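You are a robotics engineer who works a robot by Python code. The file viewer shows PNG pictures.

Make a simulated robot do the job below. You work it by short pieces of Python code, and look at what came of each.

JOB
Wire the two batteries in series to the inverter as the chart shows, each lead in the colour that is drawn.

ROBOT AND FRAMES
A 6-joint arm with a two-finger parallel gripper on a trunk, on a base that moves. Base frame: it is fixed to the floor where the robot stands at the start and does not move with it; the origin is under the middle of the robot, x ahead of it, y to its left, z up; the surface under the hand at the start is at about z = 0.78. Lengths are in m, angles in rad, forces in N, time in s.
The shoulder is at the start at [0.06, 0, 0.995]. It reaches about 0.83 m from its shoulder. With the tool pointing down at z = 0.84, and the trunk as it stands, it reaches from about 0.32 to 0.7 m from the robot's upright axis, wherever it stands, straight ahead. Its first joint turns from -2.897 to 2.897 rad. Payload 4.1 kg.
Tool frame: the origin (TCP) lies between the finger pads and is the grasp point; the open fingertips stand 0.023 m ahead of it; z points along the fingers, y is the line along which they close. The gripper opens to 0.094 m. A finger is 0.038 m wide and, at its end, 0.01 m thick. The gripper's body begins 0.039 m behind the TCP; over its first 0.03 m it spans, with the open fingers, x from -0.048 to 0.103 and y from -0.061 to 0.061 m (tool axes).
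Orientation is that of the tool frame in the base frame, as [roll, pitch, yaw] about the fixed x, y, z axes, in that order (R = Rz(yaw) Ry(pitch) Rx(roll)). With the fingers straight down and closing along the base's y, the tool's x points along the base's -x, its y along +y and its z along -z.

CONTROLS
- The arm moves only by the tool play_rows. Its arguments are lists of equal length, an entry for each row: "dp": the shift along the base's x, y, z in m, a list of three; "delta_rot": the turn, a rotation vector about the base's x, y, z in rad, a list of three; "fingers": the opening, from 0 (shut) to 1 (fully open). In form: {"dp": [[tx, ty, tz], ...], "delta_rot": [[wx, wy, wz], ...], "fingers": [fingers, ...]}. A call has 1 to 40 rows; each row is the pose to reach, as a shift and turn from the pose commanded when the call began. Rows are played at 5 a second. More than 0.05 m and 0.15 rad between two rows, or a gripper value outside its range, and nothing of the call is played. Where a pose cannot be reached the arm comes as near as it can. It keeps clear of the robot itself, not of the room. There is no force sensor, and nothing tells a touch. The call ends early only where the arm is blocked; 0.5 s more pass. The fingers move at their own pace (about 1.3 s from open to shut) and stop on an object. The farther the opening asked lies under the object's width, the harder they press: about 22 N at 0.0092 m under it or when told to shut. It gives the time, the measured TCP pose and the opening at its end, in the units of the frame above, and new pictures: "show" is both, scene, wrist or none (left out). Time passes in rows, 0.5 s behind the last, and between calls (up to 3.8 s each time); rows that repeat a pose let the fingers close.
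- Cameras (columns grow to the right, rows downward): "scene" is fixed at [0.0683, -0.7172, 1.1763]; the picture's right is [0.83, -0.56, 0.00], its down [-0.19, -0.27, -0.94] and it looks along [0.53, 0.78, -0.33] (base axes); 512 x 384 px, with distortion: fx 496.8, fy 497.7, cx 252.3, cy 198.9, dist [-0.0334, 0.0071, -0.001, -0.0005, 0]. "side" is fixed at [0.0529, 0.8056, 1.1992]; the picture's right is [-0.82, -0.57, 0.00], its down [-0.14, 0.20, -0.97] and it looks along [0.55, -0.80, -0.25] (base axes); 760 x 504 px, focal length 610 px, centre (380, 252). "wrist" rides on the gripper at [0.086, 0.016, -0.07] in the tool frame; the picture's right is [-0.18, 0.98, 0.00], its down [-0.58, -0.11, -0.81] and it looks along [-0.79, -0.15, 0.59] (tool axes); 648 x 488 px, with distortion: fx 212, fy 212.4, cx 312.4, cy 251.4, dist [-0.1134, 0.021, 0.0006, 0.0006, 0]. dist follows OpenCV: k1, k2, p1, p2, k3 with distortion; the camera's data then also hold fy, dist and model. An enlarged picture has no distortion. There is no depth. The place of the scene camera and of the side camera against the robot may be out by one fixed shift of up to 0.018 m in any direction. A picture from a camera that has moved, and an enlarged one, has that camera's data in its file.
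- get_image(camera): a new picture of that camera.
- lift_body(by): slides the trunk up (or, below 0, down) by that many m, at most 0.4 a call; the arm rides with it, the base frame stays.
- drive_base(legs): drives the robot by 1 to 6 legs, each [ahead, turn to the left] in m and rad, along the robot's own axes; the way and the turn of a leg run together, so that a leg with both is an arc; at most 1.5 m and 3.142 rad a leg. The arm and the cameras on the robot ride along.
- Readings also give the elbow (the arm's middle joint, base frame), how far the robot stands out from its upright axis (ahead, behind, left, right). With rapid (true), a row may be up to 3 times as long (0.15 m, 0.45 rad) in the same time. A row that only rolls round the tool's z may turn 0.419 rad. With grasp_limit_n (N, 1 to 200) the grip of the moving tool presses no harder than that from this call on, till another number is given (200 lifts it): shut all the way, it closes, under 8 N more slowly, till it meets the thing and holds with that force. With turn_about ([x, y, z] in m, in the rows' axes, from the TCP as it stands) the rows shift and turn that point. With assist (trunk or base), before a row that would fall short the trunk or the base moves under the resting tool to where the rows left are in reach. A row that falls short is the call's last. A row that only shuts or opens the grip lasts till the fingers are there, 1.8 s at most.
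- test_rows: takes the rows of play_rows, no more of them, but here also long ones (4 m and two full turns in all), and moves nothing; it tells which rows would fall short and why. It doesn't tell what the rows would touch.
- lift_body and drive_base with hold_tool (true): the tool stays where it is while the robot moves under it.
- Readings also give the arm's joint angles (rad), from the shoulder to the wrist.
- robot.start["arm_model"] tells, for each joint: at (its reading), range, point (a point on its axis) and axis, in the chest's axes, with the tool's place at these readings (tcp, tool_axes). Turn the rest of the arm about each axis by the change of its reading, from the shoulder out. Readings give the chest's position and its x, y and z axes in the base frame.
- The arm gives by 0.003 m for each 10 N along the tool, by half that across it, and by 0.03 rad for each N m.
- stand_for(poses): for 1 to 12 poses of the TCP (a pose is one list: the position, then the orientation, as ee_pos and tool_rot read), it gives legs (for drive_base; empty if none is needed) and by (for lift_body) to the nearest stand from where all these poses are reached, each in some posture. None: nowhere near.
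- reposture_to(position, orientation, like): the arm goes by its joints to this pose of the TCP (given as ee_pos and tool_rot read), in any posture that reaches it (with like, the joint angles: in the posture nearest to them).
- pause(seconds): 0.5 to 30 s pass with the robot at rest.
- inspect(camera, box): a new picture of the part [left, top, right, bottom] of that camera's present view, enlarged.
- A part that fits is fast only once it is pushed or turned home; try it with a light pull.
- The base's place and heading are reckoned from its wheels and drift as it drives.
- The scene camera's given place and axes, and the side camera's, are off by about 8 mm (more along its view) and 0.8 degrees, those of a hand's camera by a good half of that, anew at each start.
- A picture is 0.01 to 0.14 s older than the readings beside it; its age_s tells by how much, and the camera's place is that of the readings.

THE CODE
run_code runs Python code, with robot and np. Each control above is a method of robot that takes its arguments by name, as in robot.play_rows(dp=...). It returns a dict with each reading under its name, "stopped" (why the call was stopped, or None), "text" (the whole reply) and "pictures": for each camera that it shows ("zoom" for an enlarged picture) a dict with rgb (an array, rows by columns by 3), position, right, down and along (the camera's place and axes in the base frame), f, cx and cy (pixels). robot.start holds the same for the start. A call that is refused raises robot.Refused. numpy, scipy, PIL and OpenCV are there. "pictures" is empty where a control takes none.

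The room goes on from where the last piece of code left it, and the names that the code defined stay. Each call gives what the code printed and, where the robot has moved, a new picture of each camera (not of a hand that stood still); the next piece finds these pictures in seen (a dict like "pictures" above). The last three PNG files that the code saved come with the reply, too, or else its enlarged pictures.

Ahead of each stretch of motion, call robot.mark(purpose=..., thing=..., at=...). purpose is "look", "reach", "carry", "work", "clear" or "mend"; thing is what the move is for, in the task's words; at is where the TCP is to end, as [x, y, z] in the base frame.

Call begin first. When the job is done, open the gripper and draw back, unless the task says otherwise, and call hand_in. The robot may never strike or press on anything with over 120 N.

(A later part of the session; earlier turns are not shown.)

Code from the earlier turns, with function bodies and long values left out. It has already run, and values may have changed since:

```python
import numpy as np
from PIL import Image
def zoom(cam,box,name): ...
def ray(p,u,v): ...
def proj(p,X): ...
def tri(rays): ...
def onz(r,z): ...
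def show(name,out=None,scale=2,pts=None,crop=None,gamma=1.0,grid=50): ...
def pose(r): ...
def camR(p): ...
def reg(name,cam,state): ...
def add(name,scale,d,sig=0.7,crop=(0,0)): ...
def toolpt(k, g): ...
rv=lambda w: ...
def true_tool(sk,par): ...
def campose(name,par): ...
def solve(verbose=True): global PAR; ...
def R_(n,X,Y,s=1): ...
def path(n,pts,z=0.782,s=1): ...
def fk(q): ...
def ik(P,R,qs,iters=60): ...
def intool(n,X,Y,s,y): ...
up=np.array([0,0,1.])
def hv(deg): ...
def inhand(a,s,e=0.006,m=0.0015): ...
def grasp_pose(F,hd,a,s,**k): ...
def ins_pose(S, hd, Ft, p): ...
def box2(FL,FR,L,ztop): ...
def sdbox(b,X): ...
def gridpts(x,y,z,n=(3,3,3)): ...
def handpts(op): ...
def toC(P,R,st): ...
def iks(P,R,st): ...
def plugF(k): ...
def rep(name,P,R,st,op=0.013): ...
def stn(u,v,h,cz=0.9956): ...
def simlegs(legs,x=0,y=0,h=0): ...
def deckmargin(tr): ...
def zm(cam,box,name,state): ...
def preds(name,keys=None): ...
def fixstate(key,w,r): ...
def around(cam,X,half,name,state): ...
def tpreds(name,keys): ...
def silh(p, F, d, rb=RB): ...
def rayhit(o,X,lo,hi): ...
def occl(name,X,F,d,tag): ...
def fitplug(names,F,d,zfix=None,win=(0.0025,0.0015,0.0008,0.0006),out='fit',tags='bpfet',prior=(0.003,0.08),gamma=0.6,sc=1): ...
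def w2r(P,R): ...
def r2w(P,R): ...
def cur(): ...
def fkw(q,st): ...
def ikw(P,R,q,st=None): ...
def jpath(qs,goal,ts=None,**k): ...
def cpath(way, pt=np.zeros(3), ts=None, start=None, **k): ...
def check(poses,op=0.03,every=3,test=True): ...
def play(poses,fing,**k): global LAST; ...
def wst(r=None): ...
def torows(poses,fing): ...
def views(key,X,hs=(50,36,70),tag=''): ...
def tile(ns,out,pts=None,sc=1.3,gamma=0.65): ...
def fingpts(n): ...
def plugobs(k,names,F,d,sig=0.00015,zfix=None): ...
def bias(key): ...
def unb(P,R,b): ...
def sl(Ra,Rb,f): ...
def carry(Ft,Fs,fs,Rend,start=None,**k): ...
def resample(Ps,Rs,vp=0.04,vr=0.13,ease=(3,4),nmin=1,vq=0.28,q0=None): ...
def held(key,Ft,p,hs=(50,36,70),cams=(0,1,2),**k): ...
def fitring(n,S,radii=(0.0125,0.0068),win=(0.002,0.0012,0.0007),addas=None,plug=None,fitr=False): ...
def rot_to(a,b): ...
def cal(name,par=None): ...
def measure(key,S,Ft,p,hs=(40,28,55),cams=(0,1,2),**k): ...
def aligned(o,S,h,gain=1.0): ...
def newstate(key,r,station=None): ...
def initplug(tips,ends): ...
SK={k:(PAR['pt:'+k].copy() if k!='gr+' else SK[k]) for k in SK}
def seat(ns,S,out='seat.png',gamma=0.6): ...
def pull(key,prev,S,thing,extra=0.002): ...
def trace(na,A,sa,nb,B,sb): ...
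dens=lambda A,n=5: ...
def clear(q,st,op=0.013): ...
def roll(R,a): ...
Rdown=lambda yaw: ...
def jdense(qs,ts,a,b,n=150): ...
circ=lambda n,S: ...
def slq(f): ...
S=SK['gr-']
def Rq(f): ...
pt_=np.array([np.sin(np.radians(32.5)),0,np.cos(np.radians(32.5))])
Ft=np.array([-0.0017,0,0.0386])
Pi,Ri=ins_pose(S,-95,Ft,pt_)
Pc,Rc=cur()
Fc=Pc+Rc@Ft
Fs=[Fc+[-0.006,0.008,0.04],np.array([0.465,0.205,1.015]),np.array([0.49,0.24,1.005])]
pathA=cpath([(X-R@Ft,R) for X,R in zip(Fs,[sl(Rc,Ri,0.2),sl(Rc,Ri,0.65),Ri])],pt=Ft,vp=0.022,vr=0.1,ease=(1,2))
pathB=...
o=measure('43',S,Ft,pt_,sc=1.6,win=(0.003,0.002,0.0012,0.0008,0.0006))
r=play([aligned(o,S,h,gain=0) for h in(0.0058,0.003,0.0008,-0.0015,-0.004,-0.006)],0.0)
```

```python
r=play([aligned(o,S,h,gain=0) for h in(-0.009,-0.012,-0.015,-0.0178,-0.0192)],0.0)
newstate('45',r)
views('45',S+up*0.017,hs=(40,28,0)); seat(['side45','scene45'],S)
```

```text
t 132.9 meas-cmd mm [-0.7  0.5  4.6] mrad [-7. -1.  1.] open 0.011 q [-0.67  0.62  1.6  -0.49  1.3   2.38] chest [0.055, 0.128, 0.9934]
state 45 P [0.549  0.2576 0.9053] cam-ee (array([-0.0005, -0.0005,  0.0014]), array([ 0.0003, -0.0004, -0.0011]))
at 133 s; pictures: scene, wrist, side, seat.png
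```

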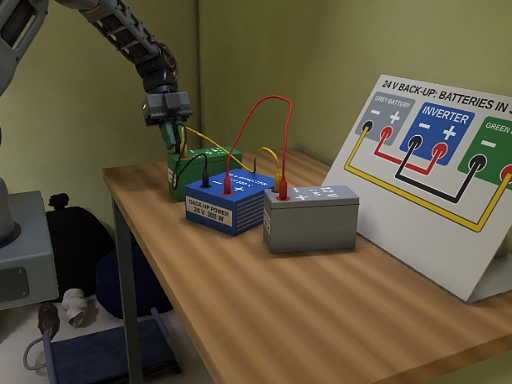

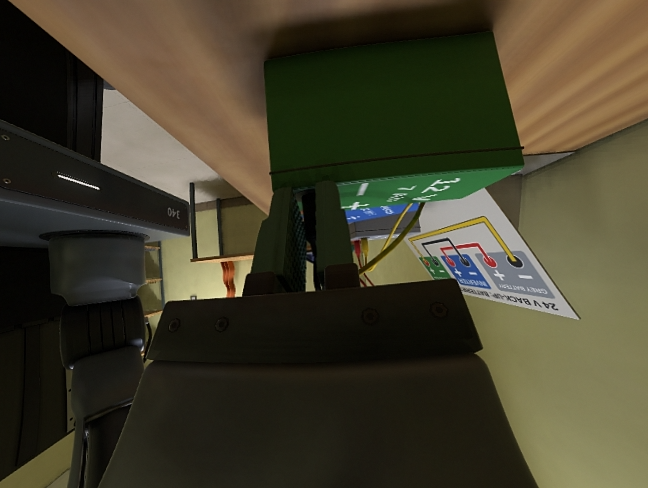

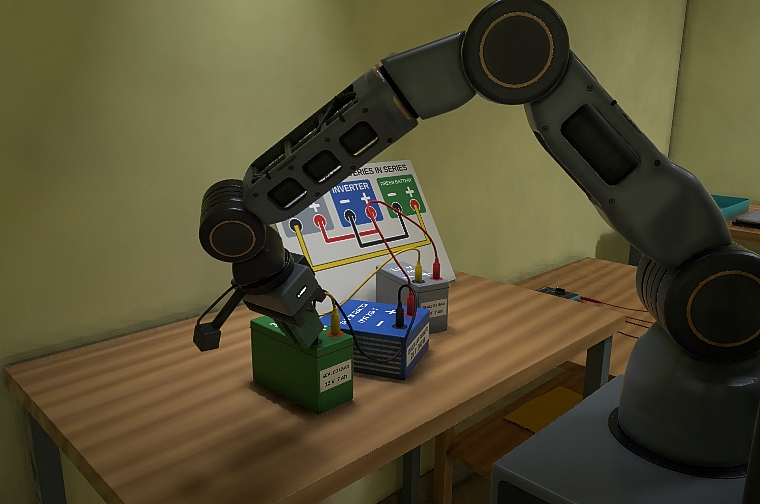

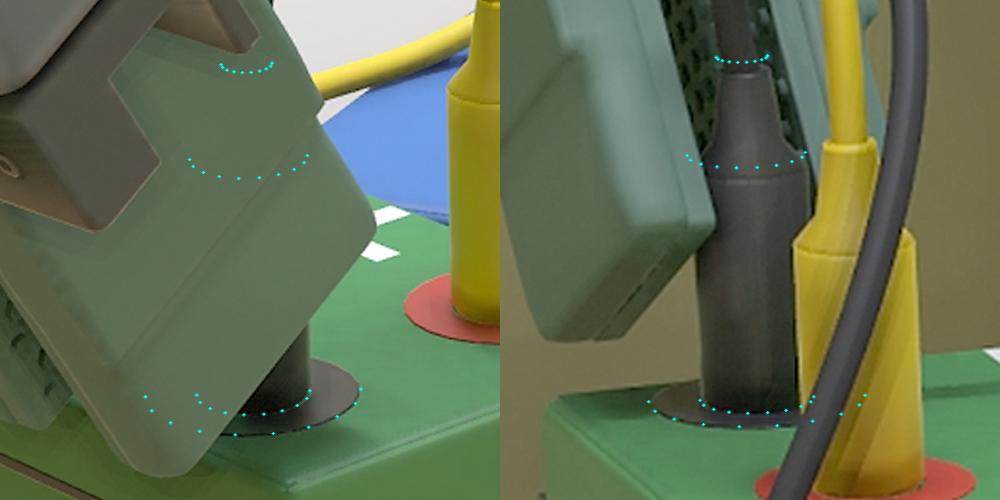

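```python
robot.mark(purpose='work',thing='light pull on black plug in green battery -',at=aligned(o,S,-0.0125,gain=0)[0].round(3).tolist())
r=play([aligned(o,S,h,gain=0) for h in(-0.016,-0.0136,-0.0125)],0.0)
newstate('46',r)
views('46',S+up*0.017,hs=(40,28,0)); seat(['scene45','scene46','side46'],S)
```

```text
t 133.6 meas-cmd mm [-0.4  0.3 -1.9] mrad [-2.  4. -3.] open 0.011 q [-0.66  0.62  1.6  -0.48  1.3   2.37] chest [0.0555, 0.1281, 0.993]
state 46 P [0.5491 0.2577 0.9051] cam-ee (array([-0.001 ,  0.0001,  0.0005]), array([ 0.0024, -0.0019,  0.001 ]))
at 134 s; pictures: scene, wrist, side, seat.png
```

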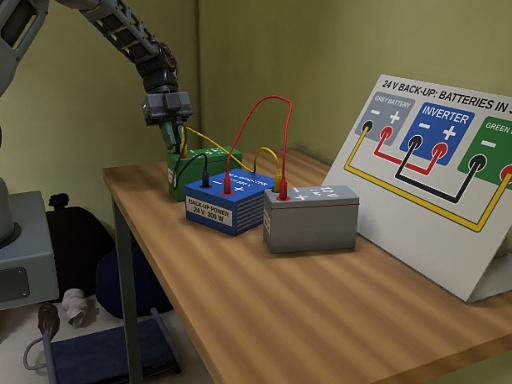

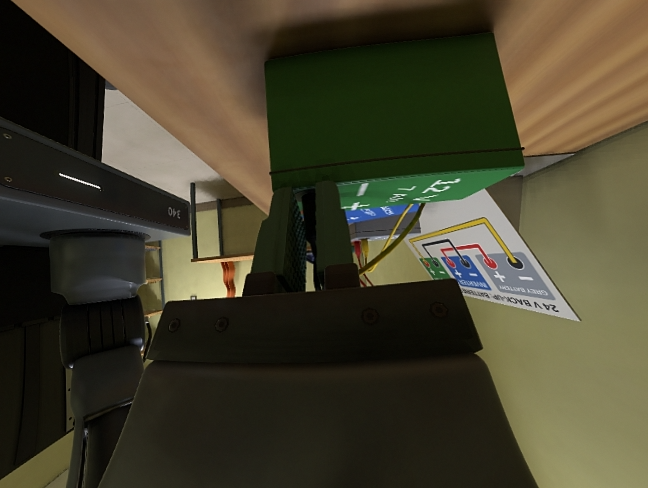

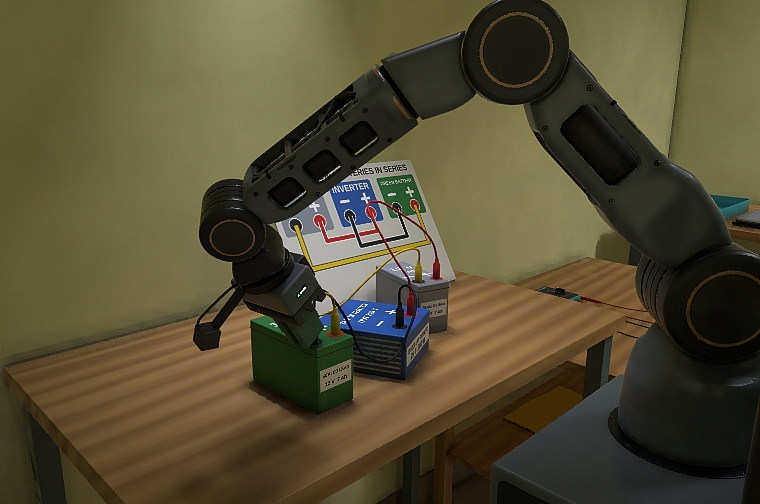

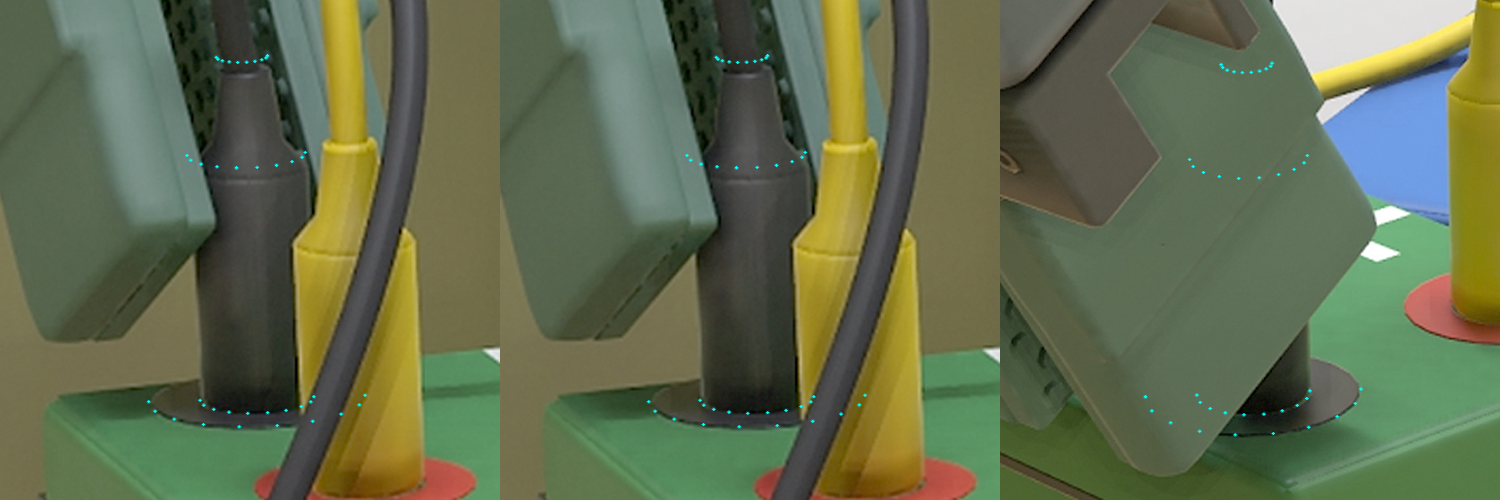

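```python
Pc,Rc=cur(); hb=-hv(-95); P1_=Pc+hb*0.018+up*0.016; P2_=Pc+hb*0.042+up*0.06; P3_=Pc+hb*0.07+up*0.15+np.array([-0.05,0,0])
ret=cpath([(P1_,Rc),(P2_,Rc),(P3_,Rc)],vp=0.024,ease=(2,3))
_=check(ret,op=0.026,every=3)
robot.mark(purpose='clear',thing='black plug in green battery -',at=P3_.round(3).tolist())
n=len(ret); fing=[0.27]+list(np.interp(np.arange(n),[0,3,n-2],[0.27,0.27,1.0]))
r=play([cur()]+ret,fing)
newstate('47',r)
for i,ks in enumerate((('gr-','gr+','in-'),('in+','gy-','gy+'))):
    rowsI=[]
    for cam,h in(('side',40),('scene',28)):
        T=[]
        for k in ks:
            around(cam,SK[k]+up*0.017,h,'fin','47'); seat(['fin'],SK[k],'tmp.png'); T.append(np.array(Image.open('tmp.png')))
        rowsI.append(np.hstack(T))
    Image.fromarray(np.vstack(rowsI)).save('fin%d.png'%i)
zm('side',[235,165,475,420],'all','47'); show('all','all.png',1.6,gamma=0.75,grid=0)
```

```text
0 [0.548 0.266 0.911] [-0.67  0.62  1.58 -0.48  1.32  2.36]  [(0.015, 'fing', 'green'), (0.033, 'fing', 'yplug')]
3 [0.551 0.298 0.958] [-0.72  0.61  1.44 -0.45  1.47  2.34]  [(0.071, 'fing', 'green'), (0.074, 'fing', 'ycab')]
6 [0.536 0.32  1.015] [-0.77  0.55  1.36 -0.43  1.61  2.32]  [(0.115, 'fing', 'ycab'), (0.126, 'fing', 'yplug')]
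9 [0.507 0.329 1.053] [-0.82  0.46  1.38 -0.41  1.69  2.34]  [(0.147, 'fing', 'ycab'), (0.16, 'fing', 'yplug')]
10 [0.503 0.33  1.057] [-0.83  0.45  1.39 -0.41  1.7   2.34]  [(0.151, 'fing', 'ycab'), (0.164, 'fing', 'yplug')]
every row is in reach
t 137.0 meas-cmd mm [-0.1 -0.7  0.2] mrad [ 4. -1.  1.] open 0.0937 q [-0.83  0.44  1.4  -0.41  1.69  2.34] chest [0.0555, 0.1282, 0.9932]
state 47 P [0.506  0.3263 1.0576] cam-ee (array([-0.0003, -0.    ,  0.0014]), array([-0.0018, -0.0004, -0.0002]))
at 137 s; pictures: scene, wrist, side, tmp.png, fin1.png, all.png
```

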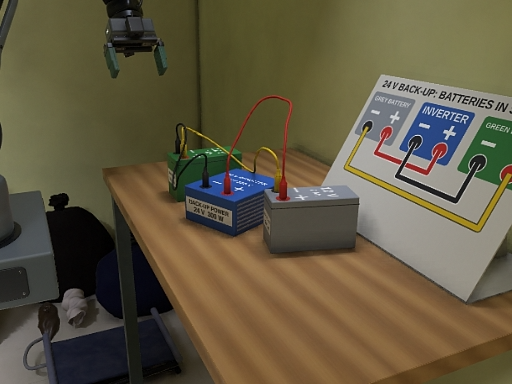

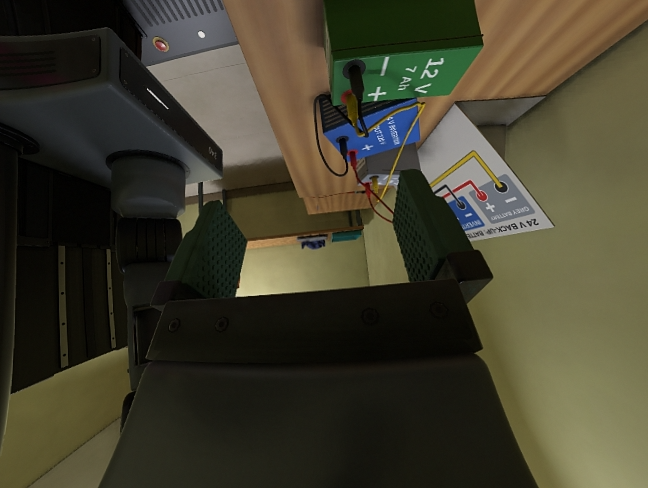

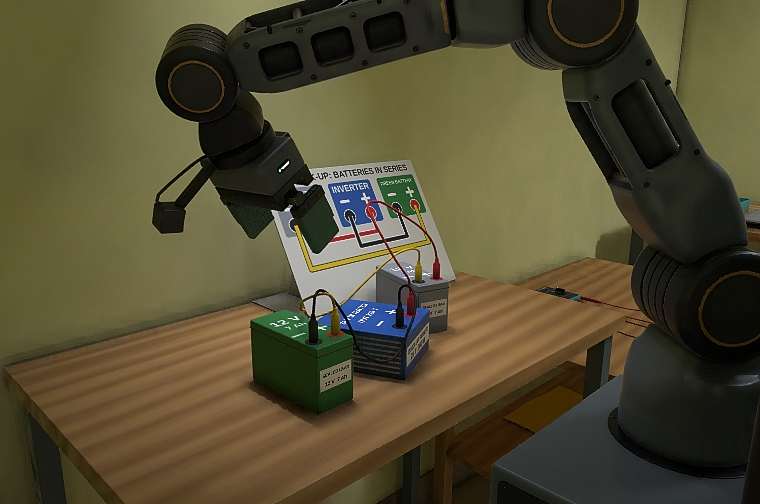

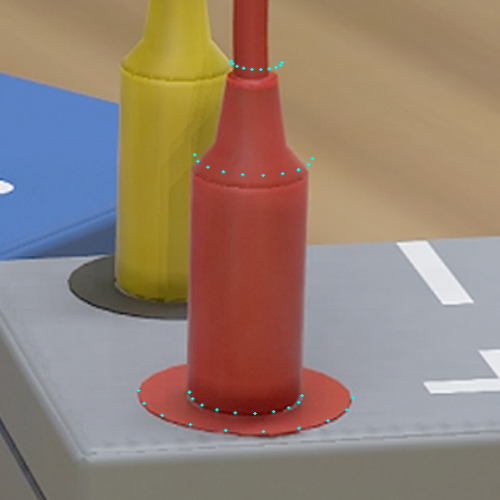

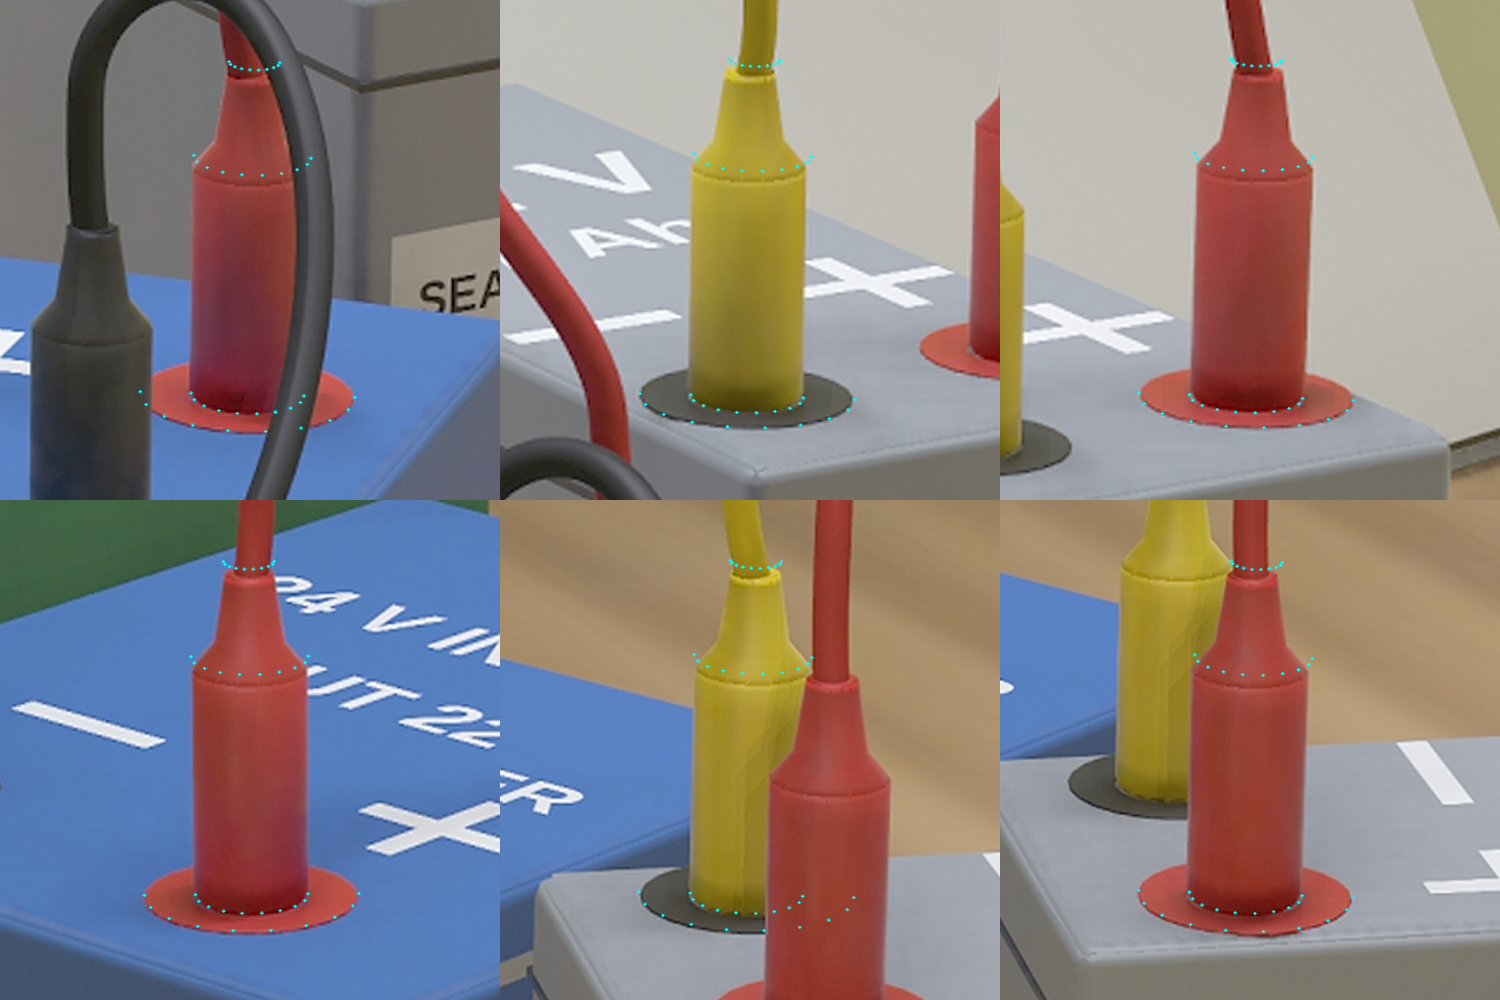

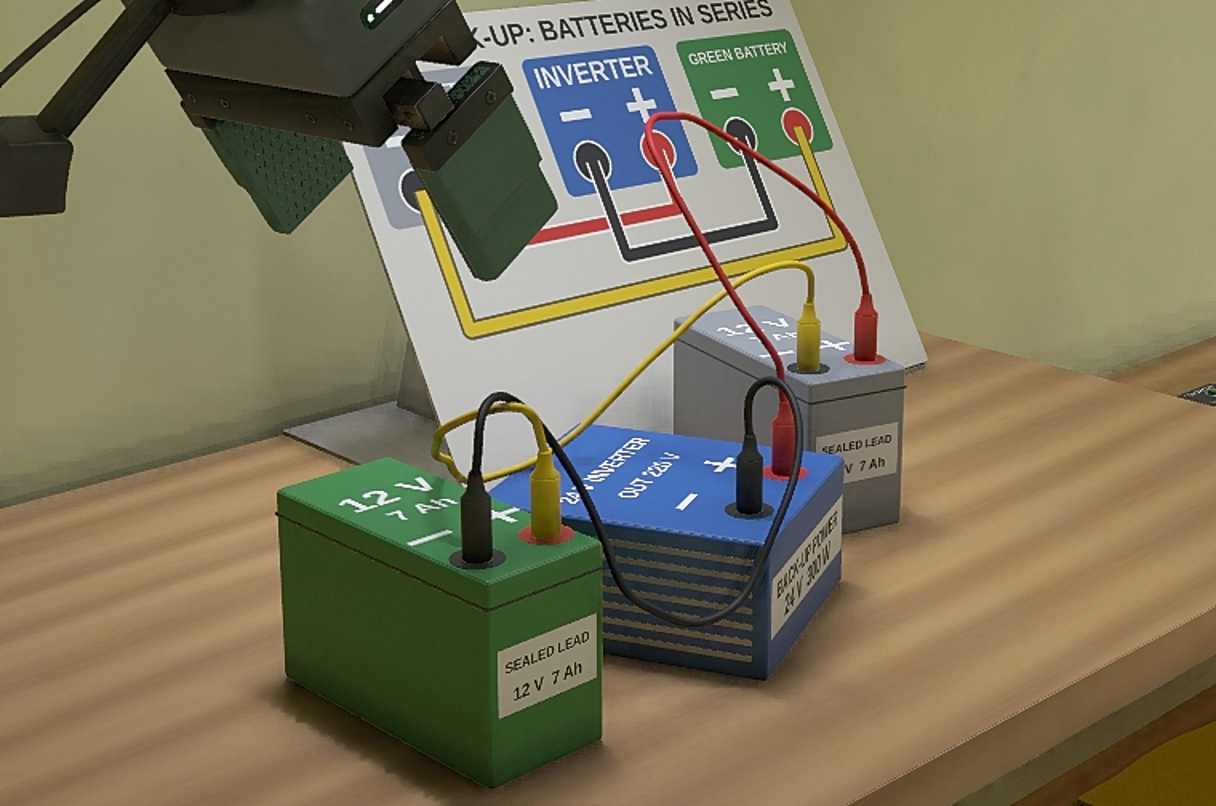

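View /workdir/runs/start0/fin0.png

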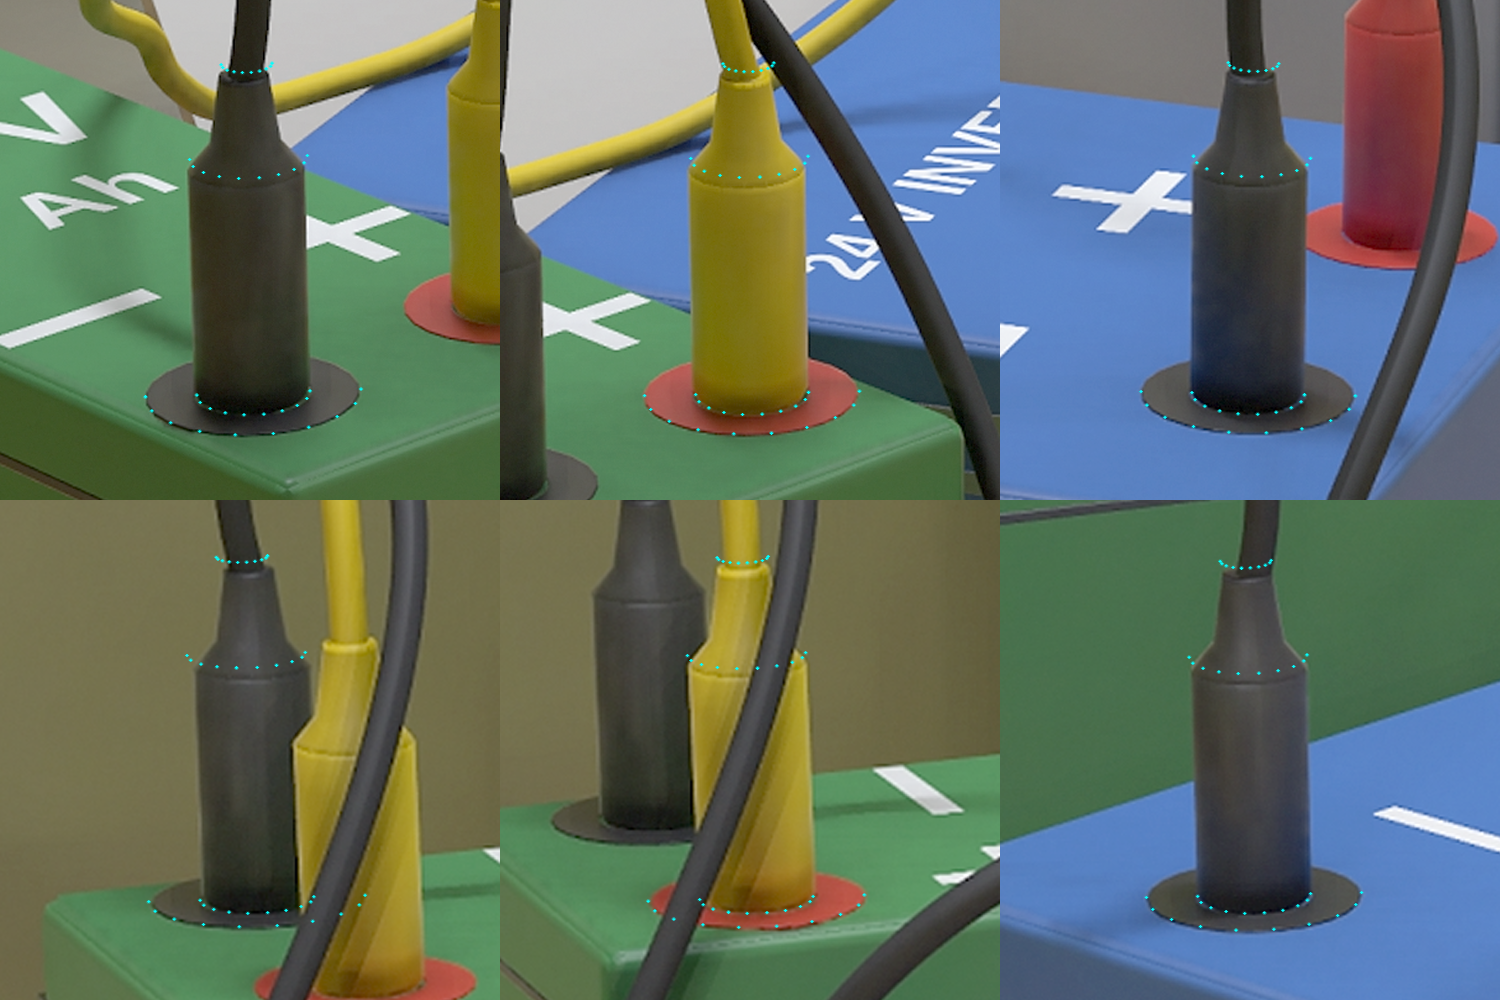

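```python
from PIL import Image
a = robot.get_image(camera="side")
b = robot.get_image(camera="scene")
Image.fromarray(a["pictures"]["side"]["rgb"]).resize((1520,1008), Image.LANCZOS).save("last_side.png")
Image.fromarray(b["pictures"]["scene"]["rgb"]).resize((1024,768), Image.LANCZOS).save("last_scene.png")
print(b["text"])
```

```text
taken
at 137 s; pictures: last_side.png, last_scene.png
```

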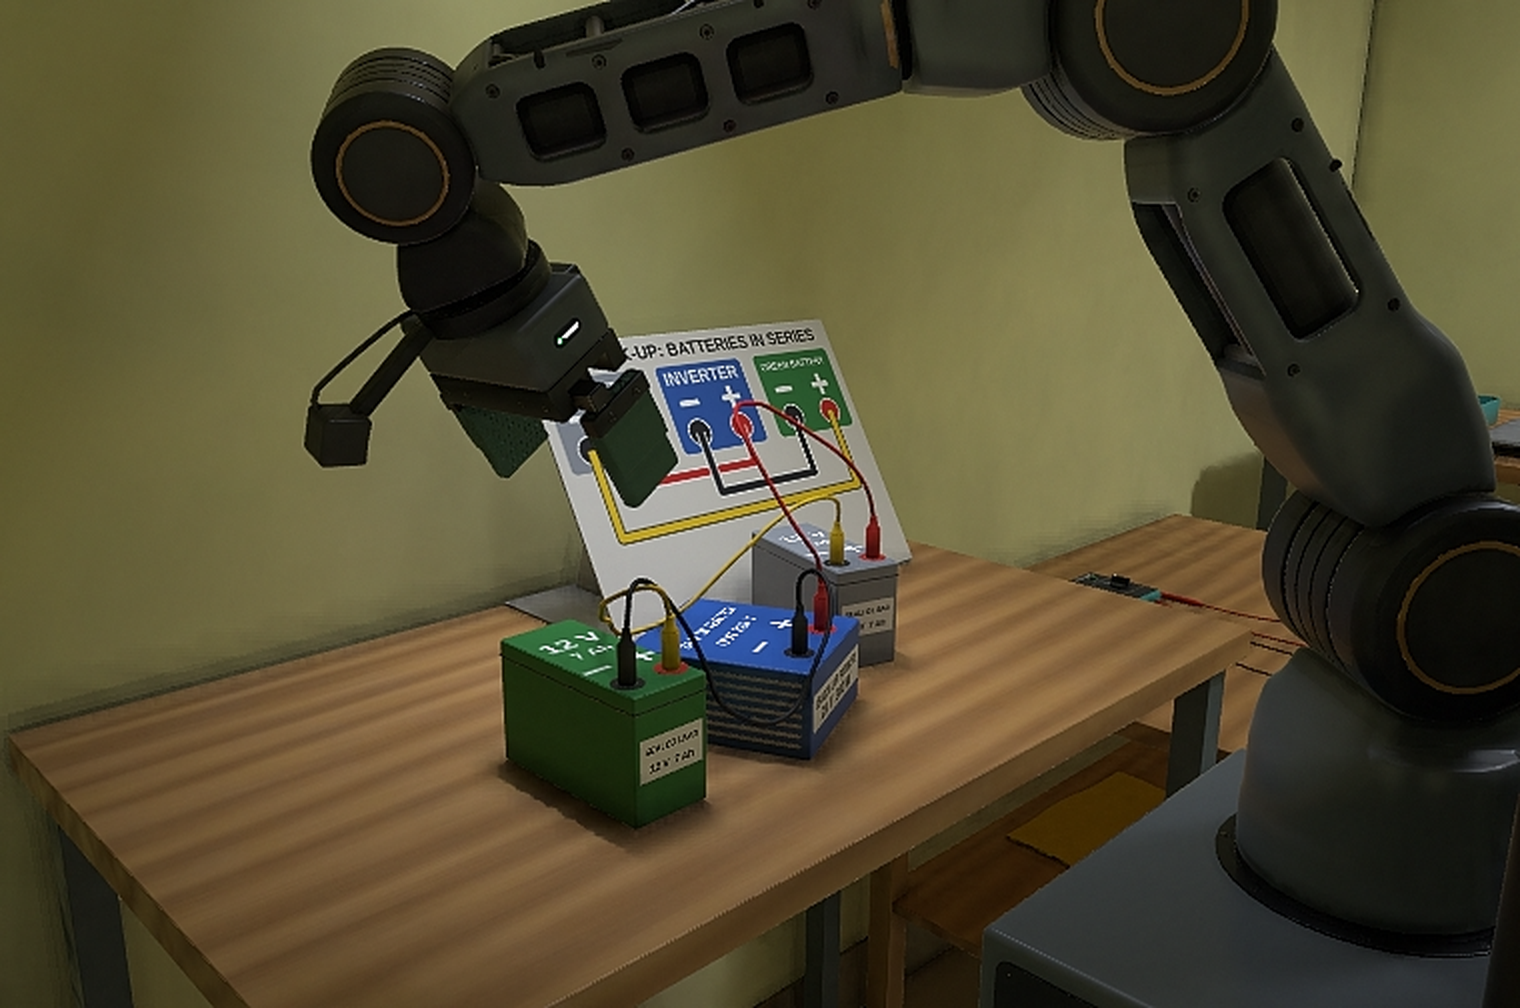

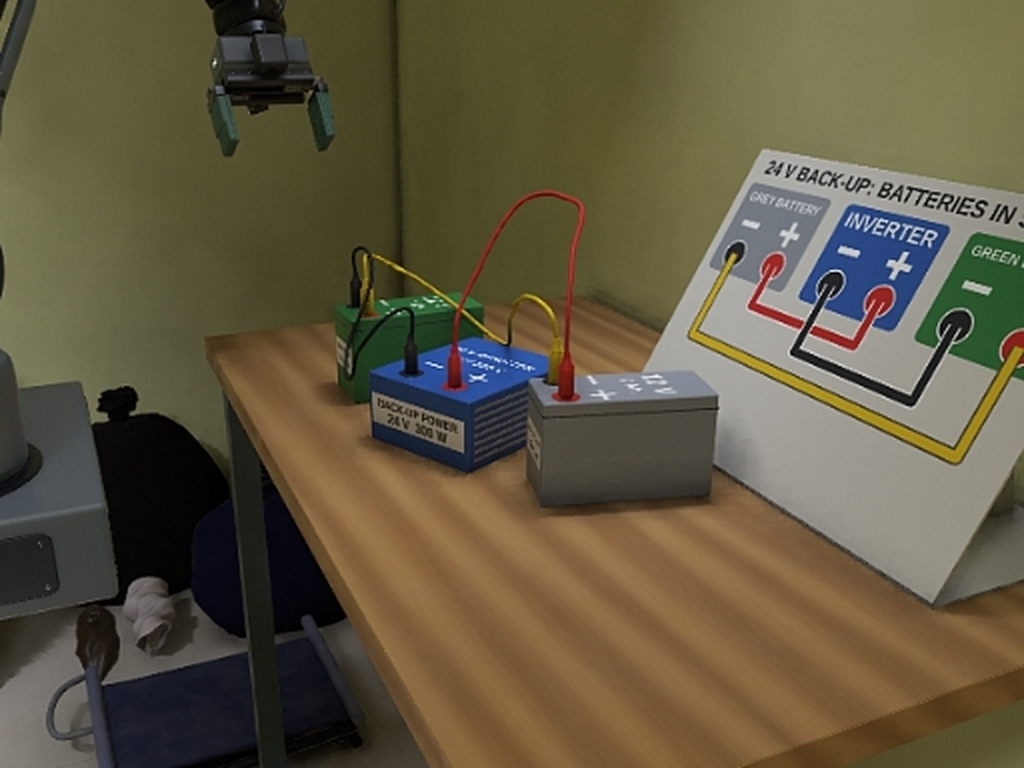

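Request:
hand_in()

```text
Handed in.
```

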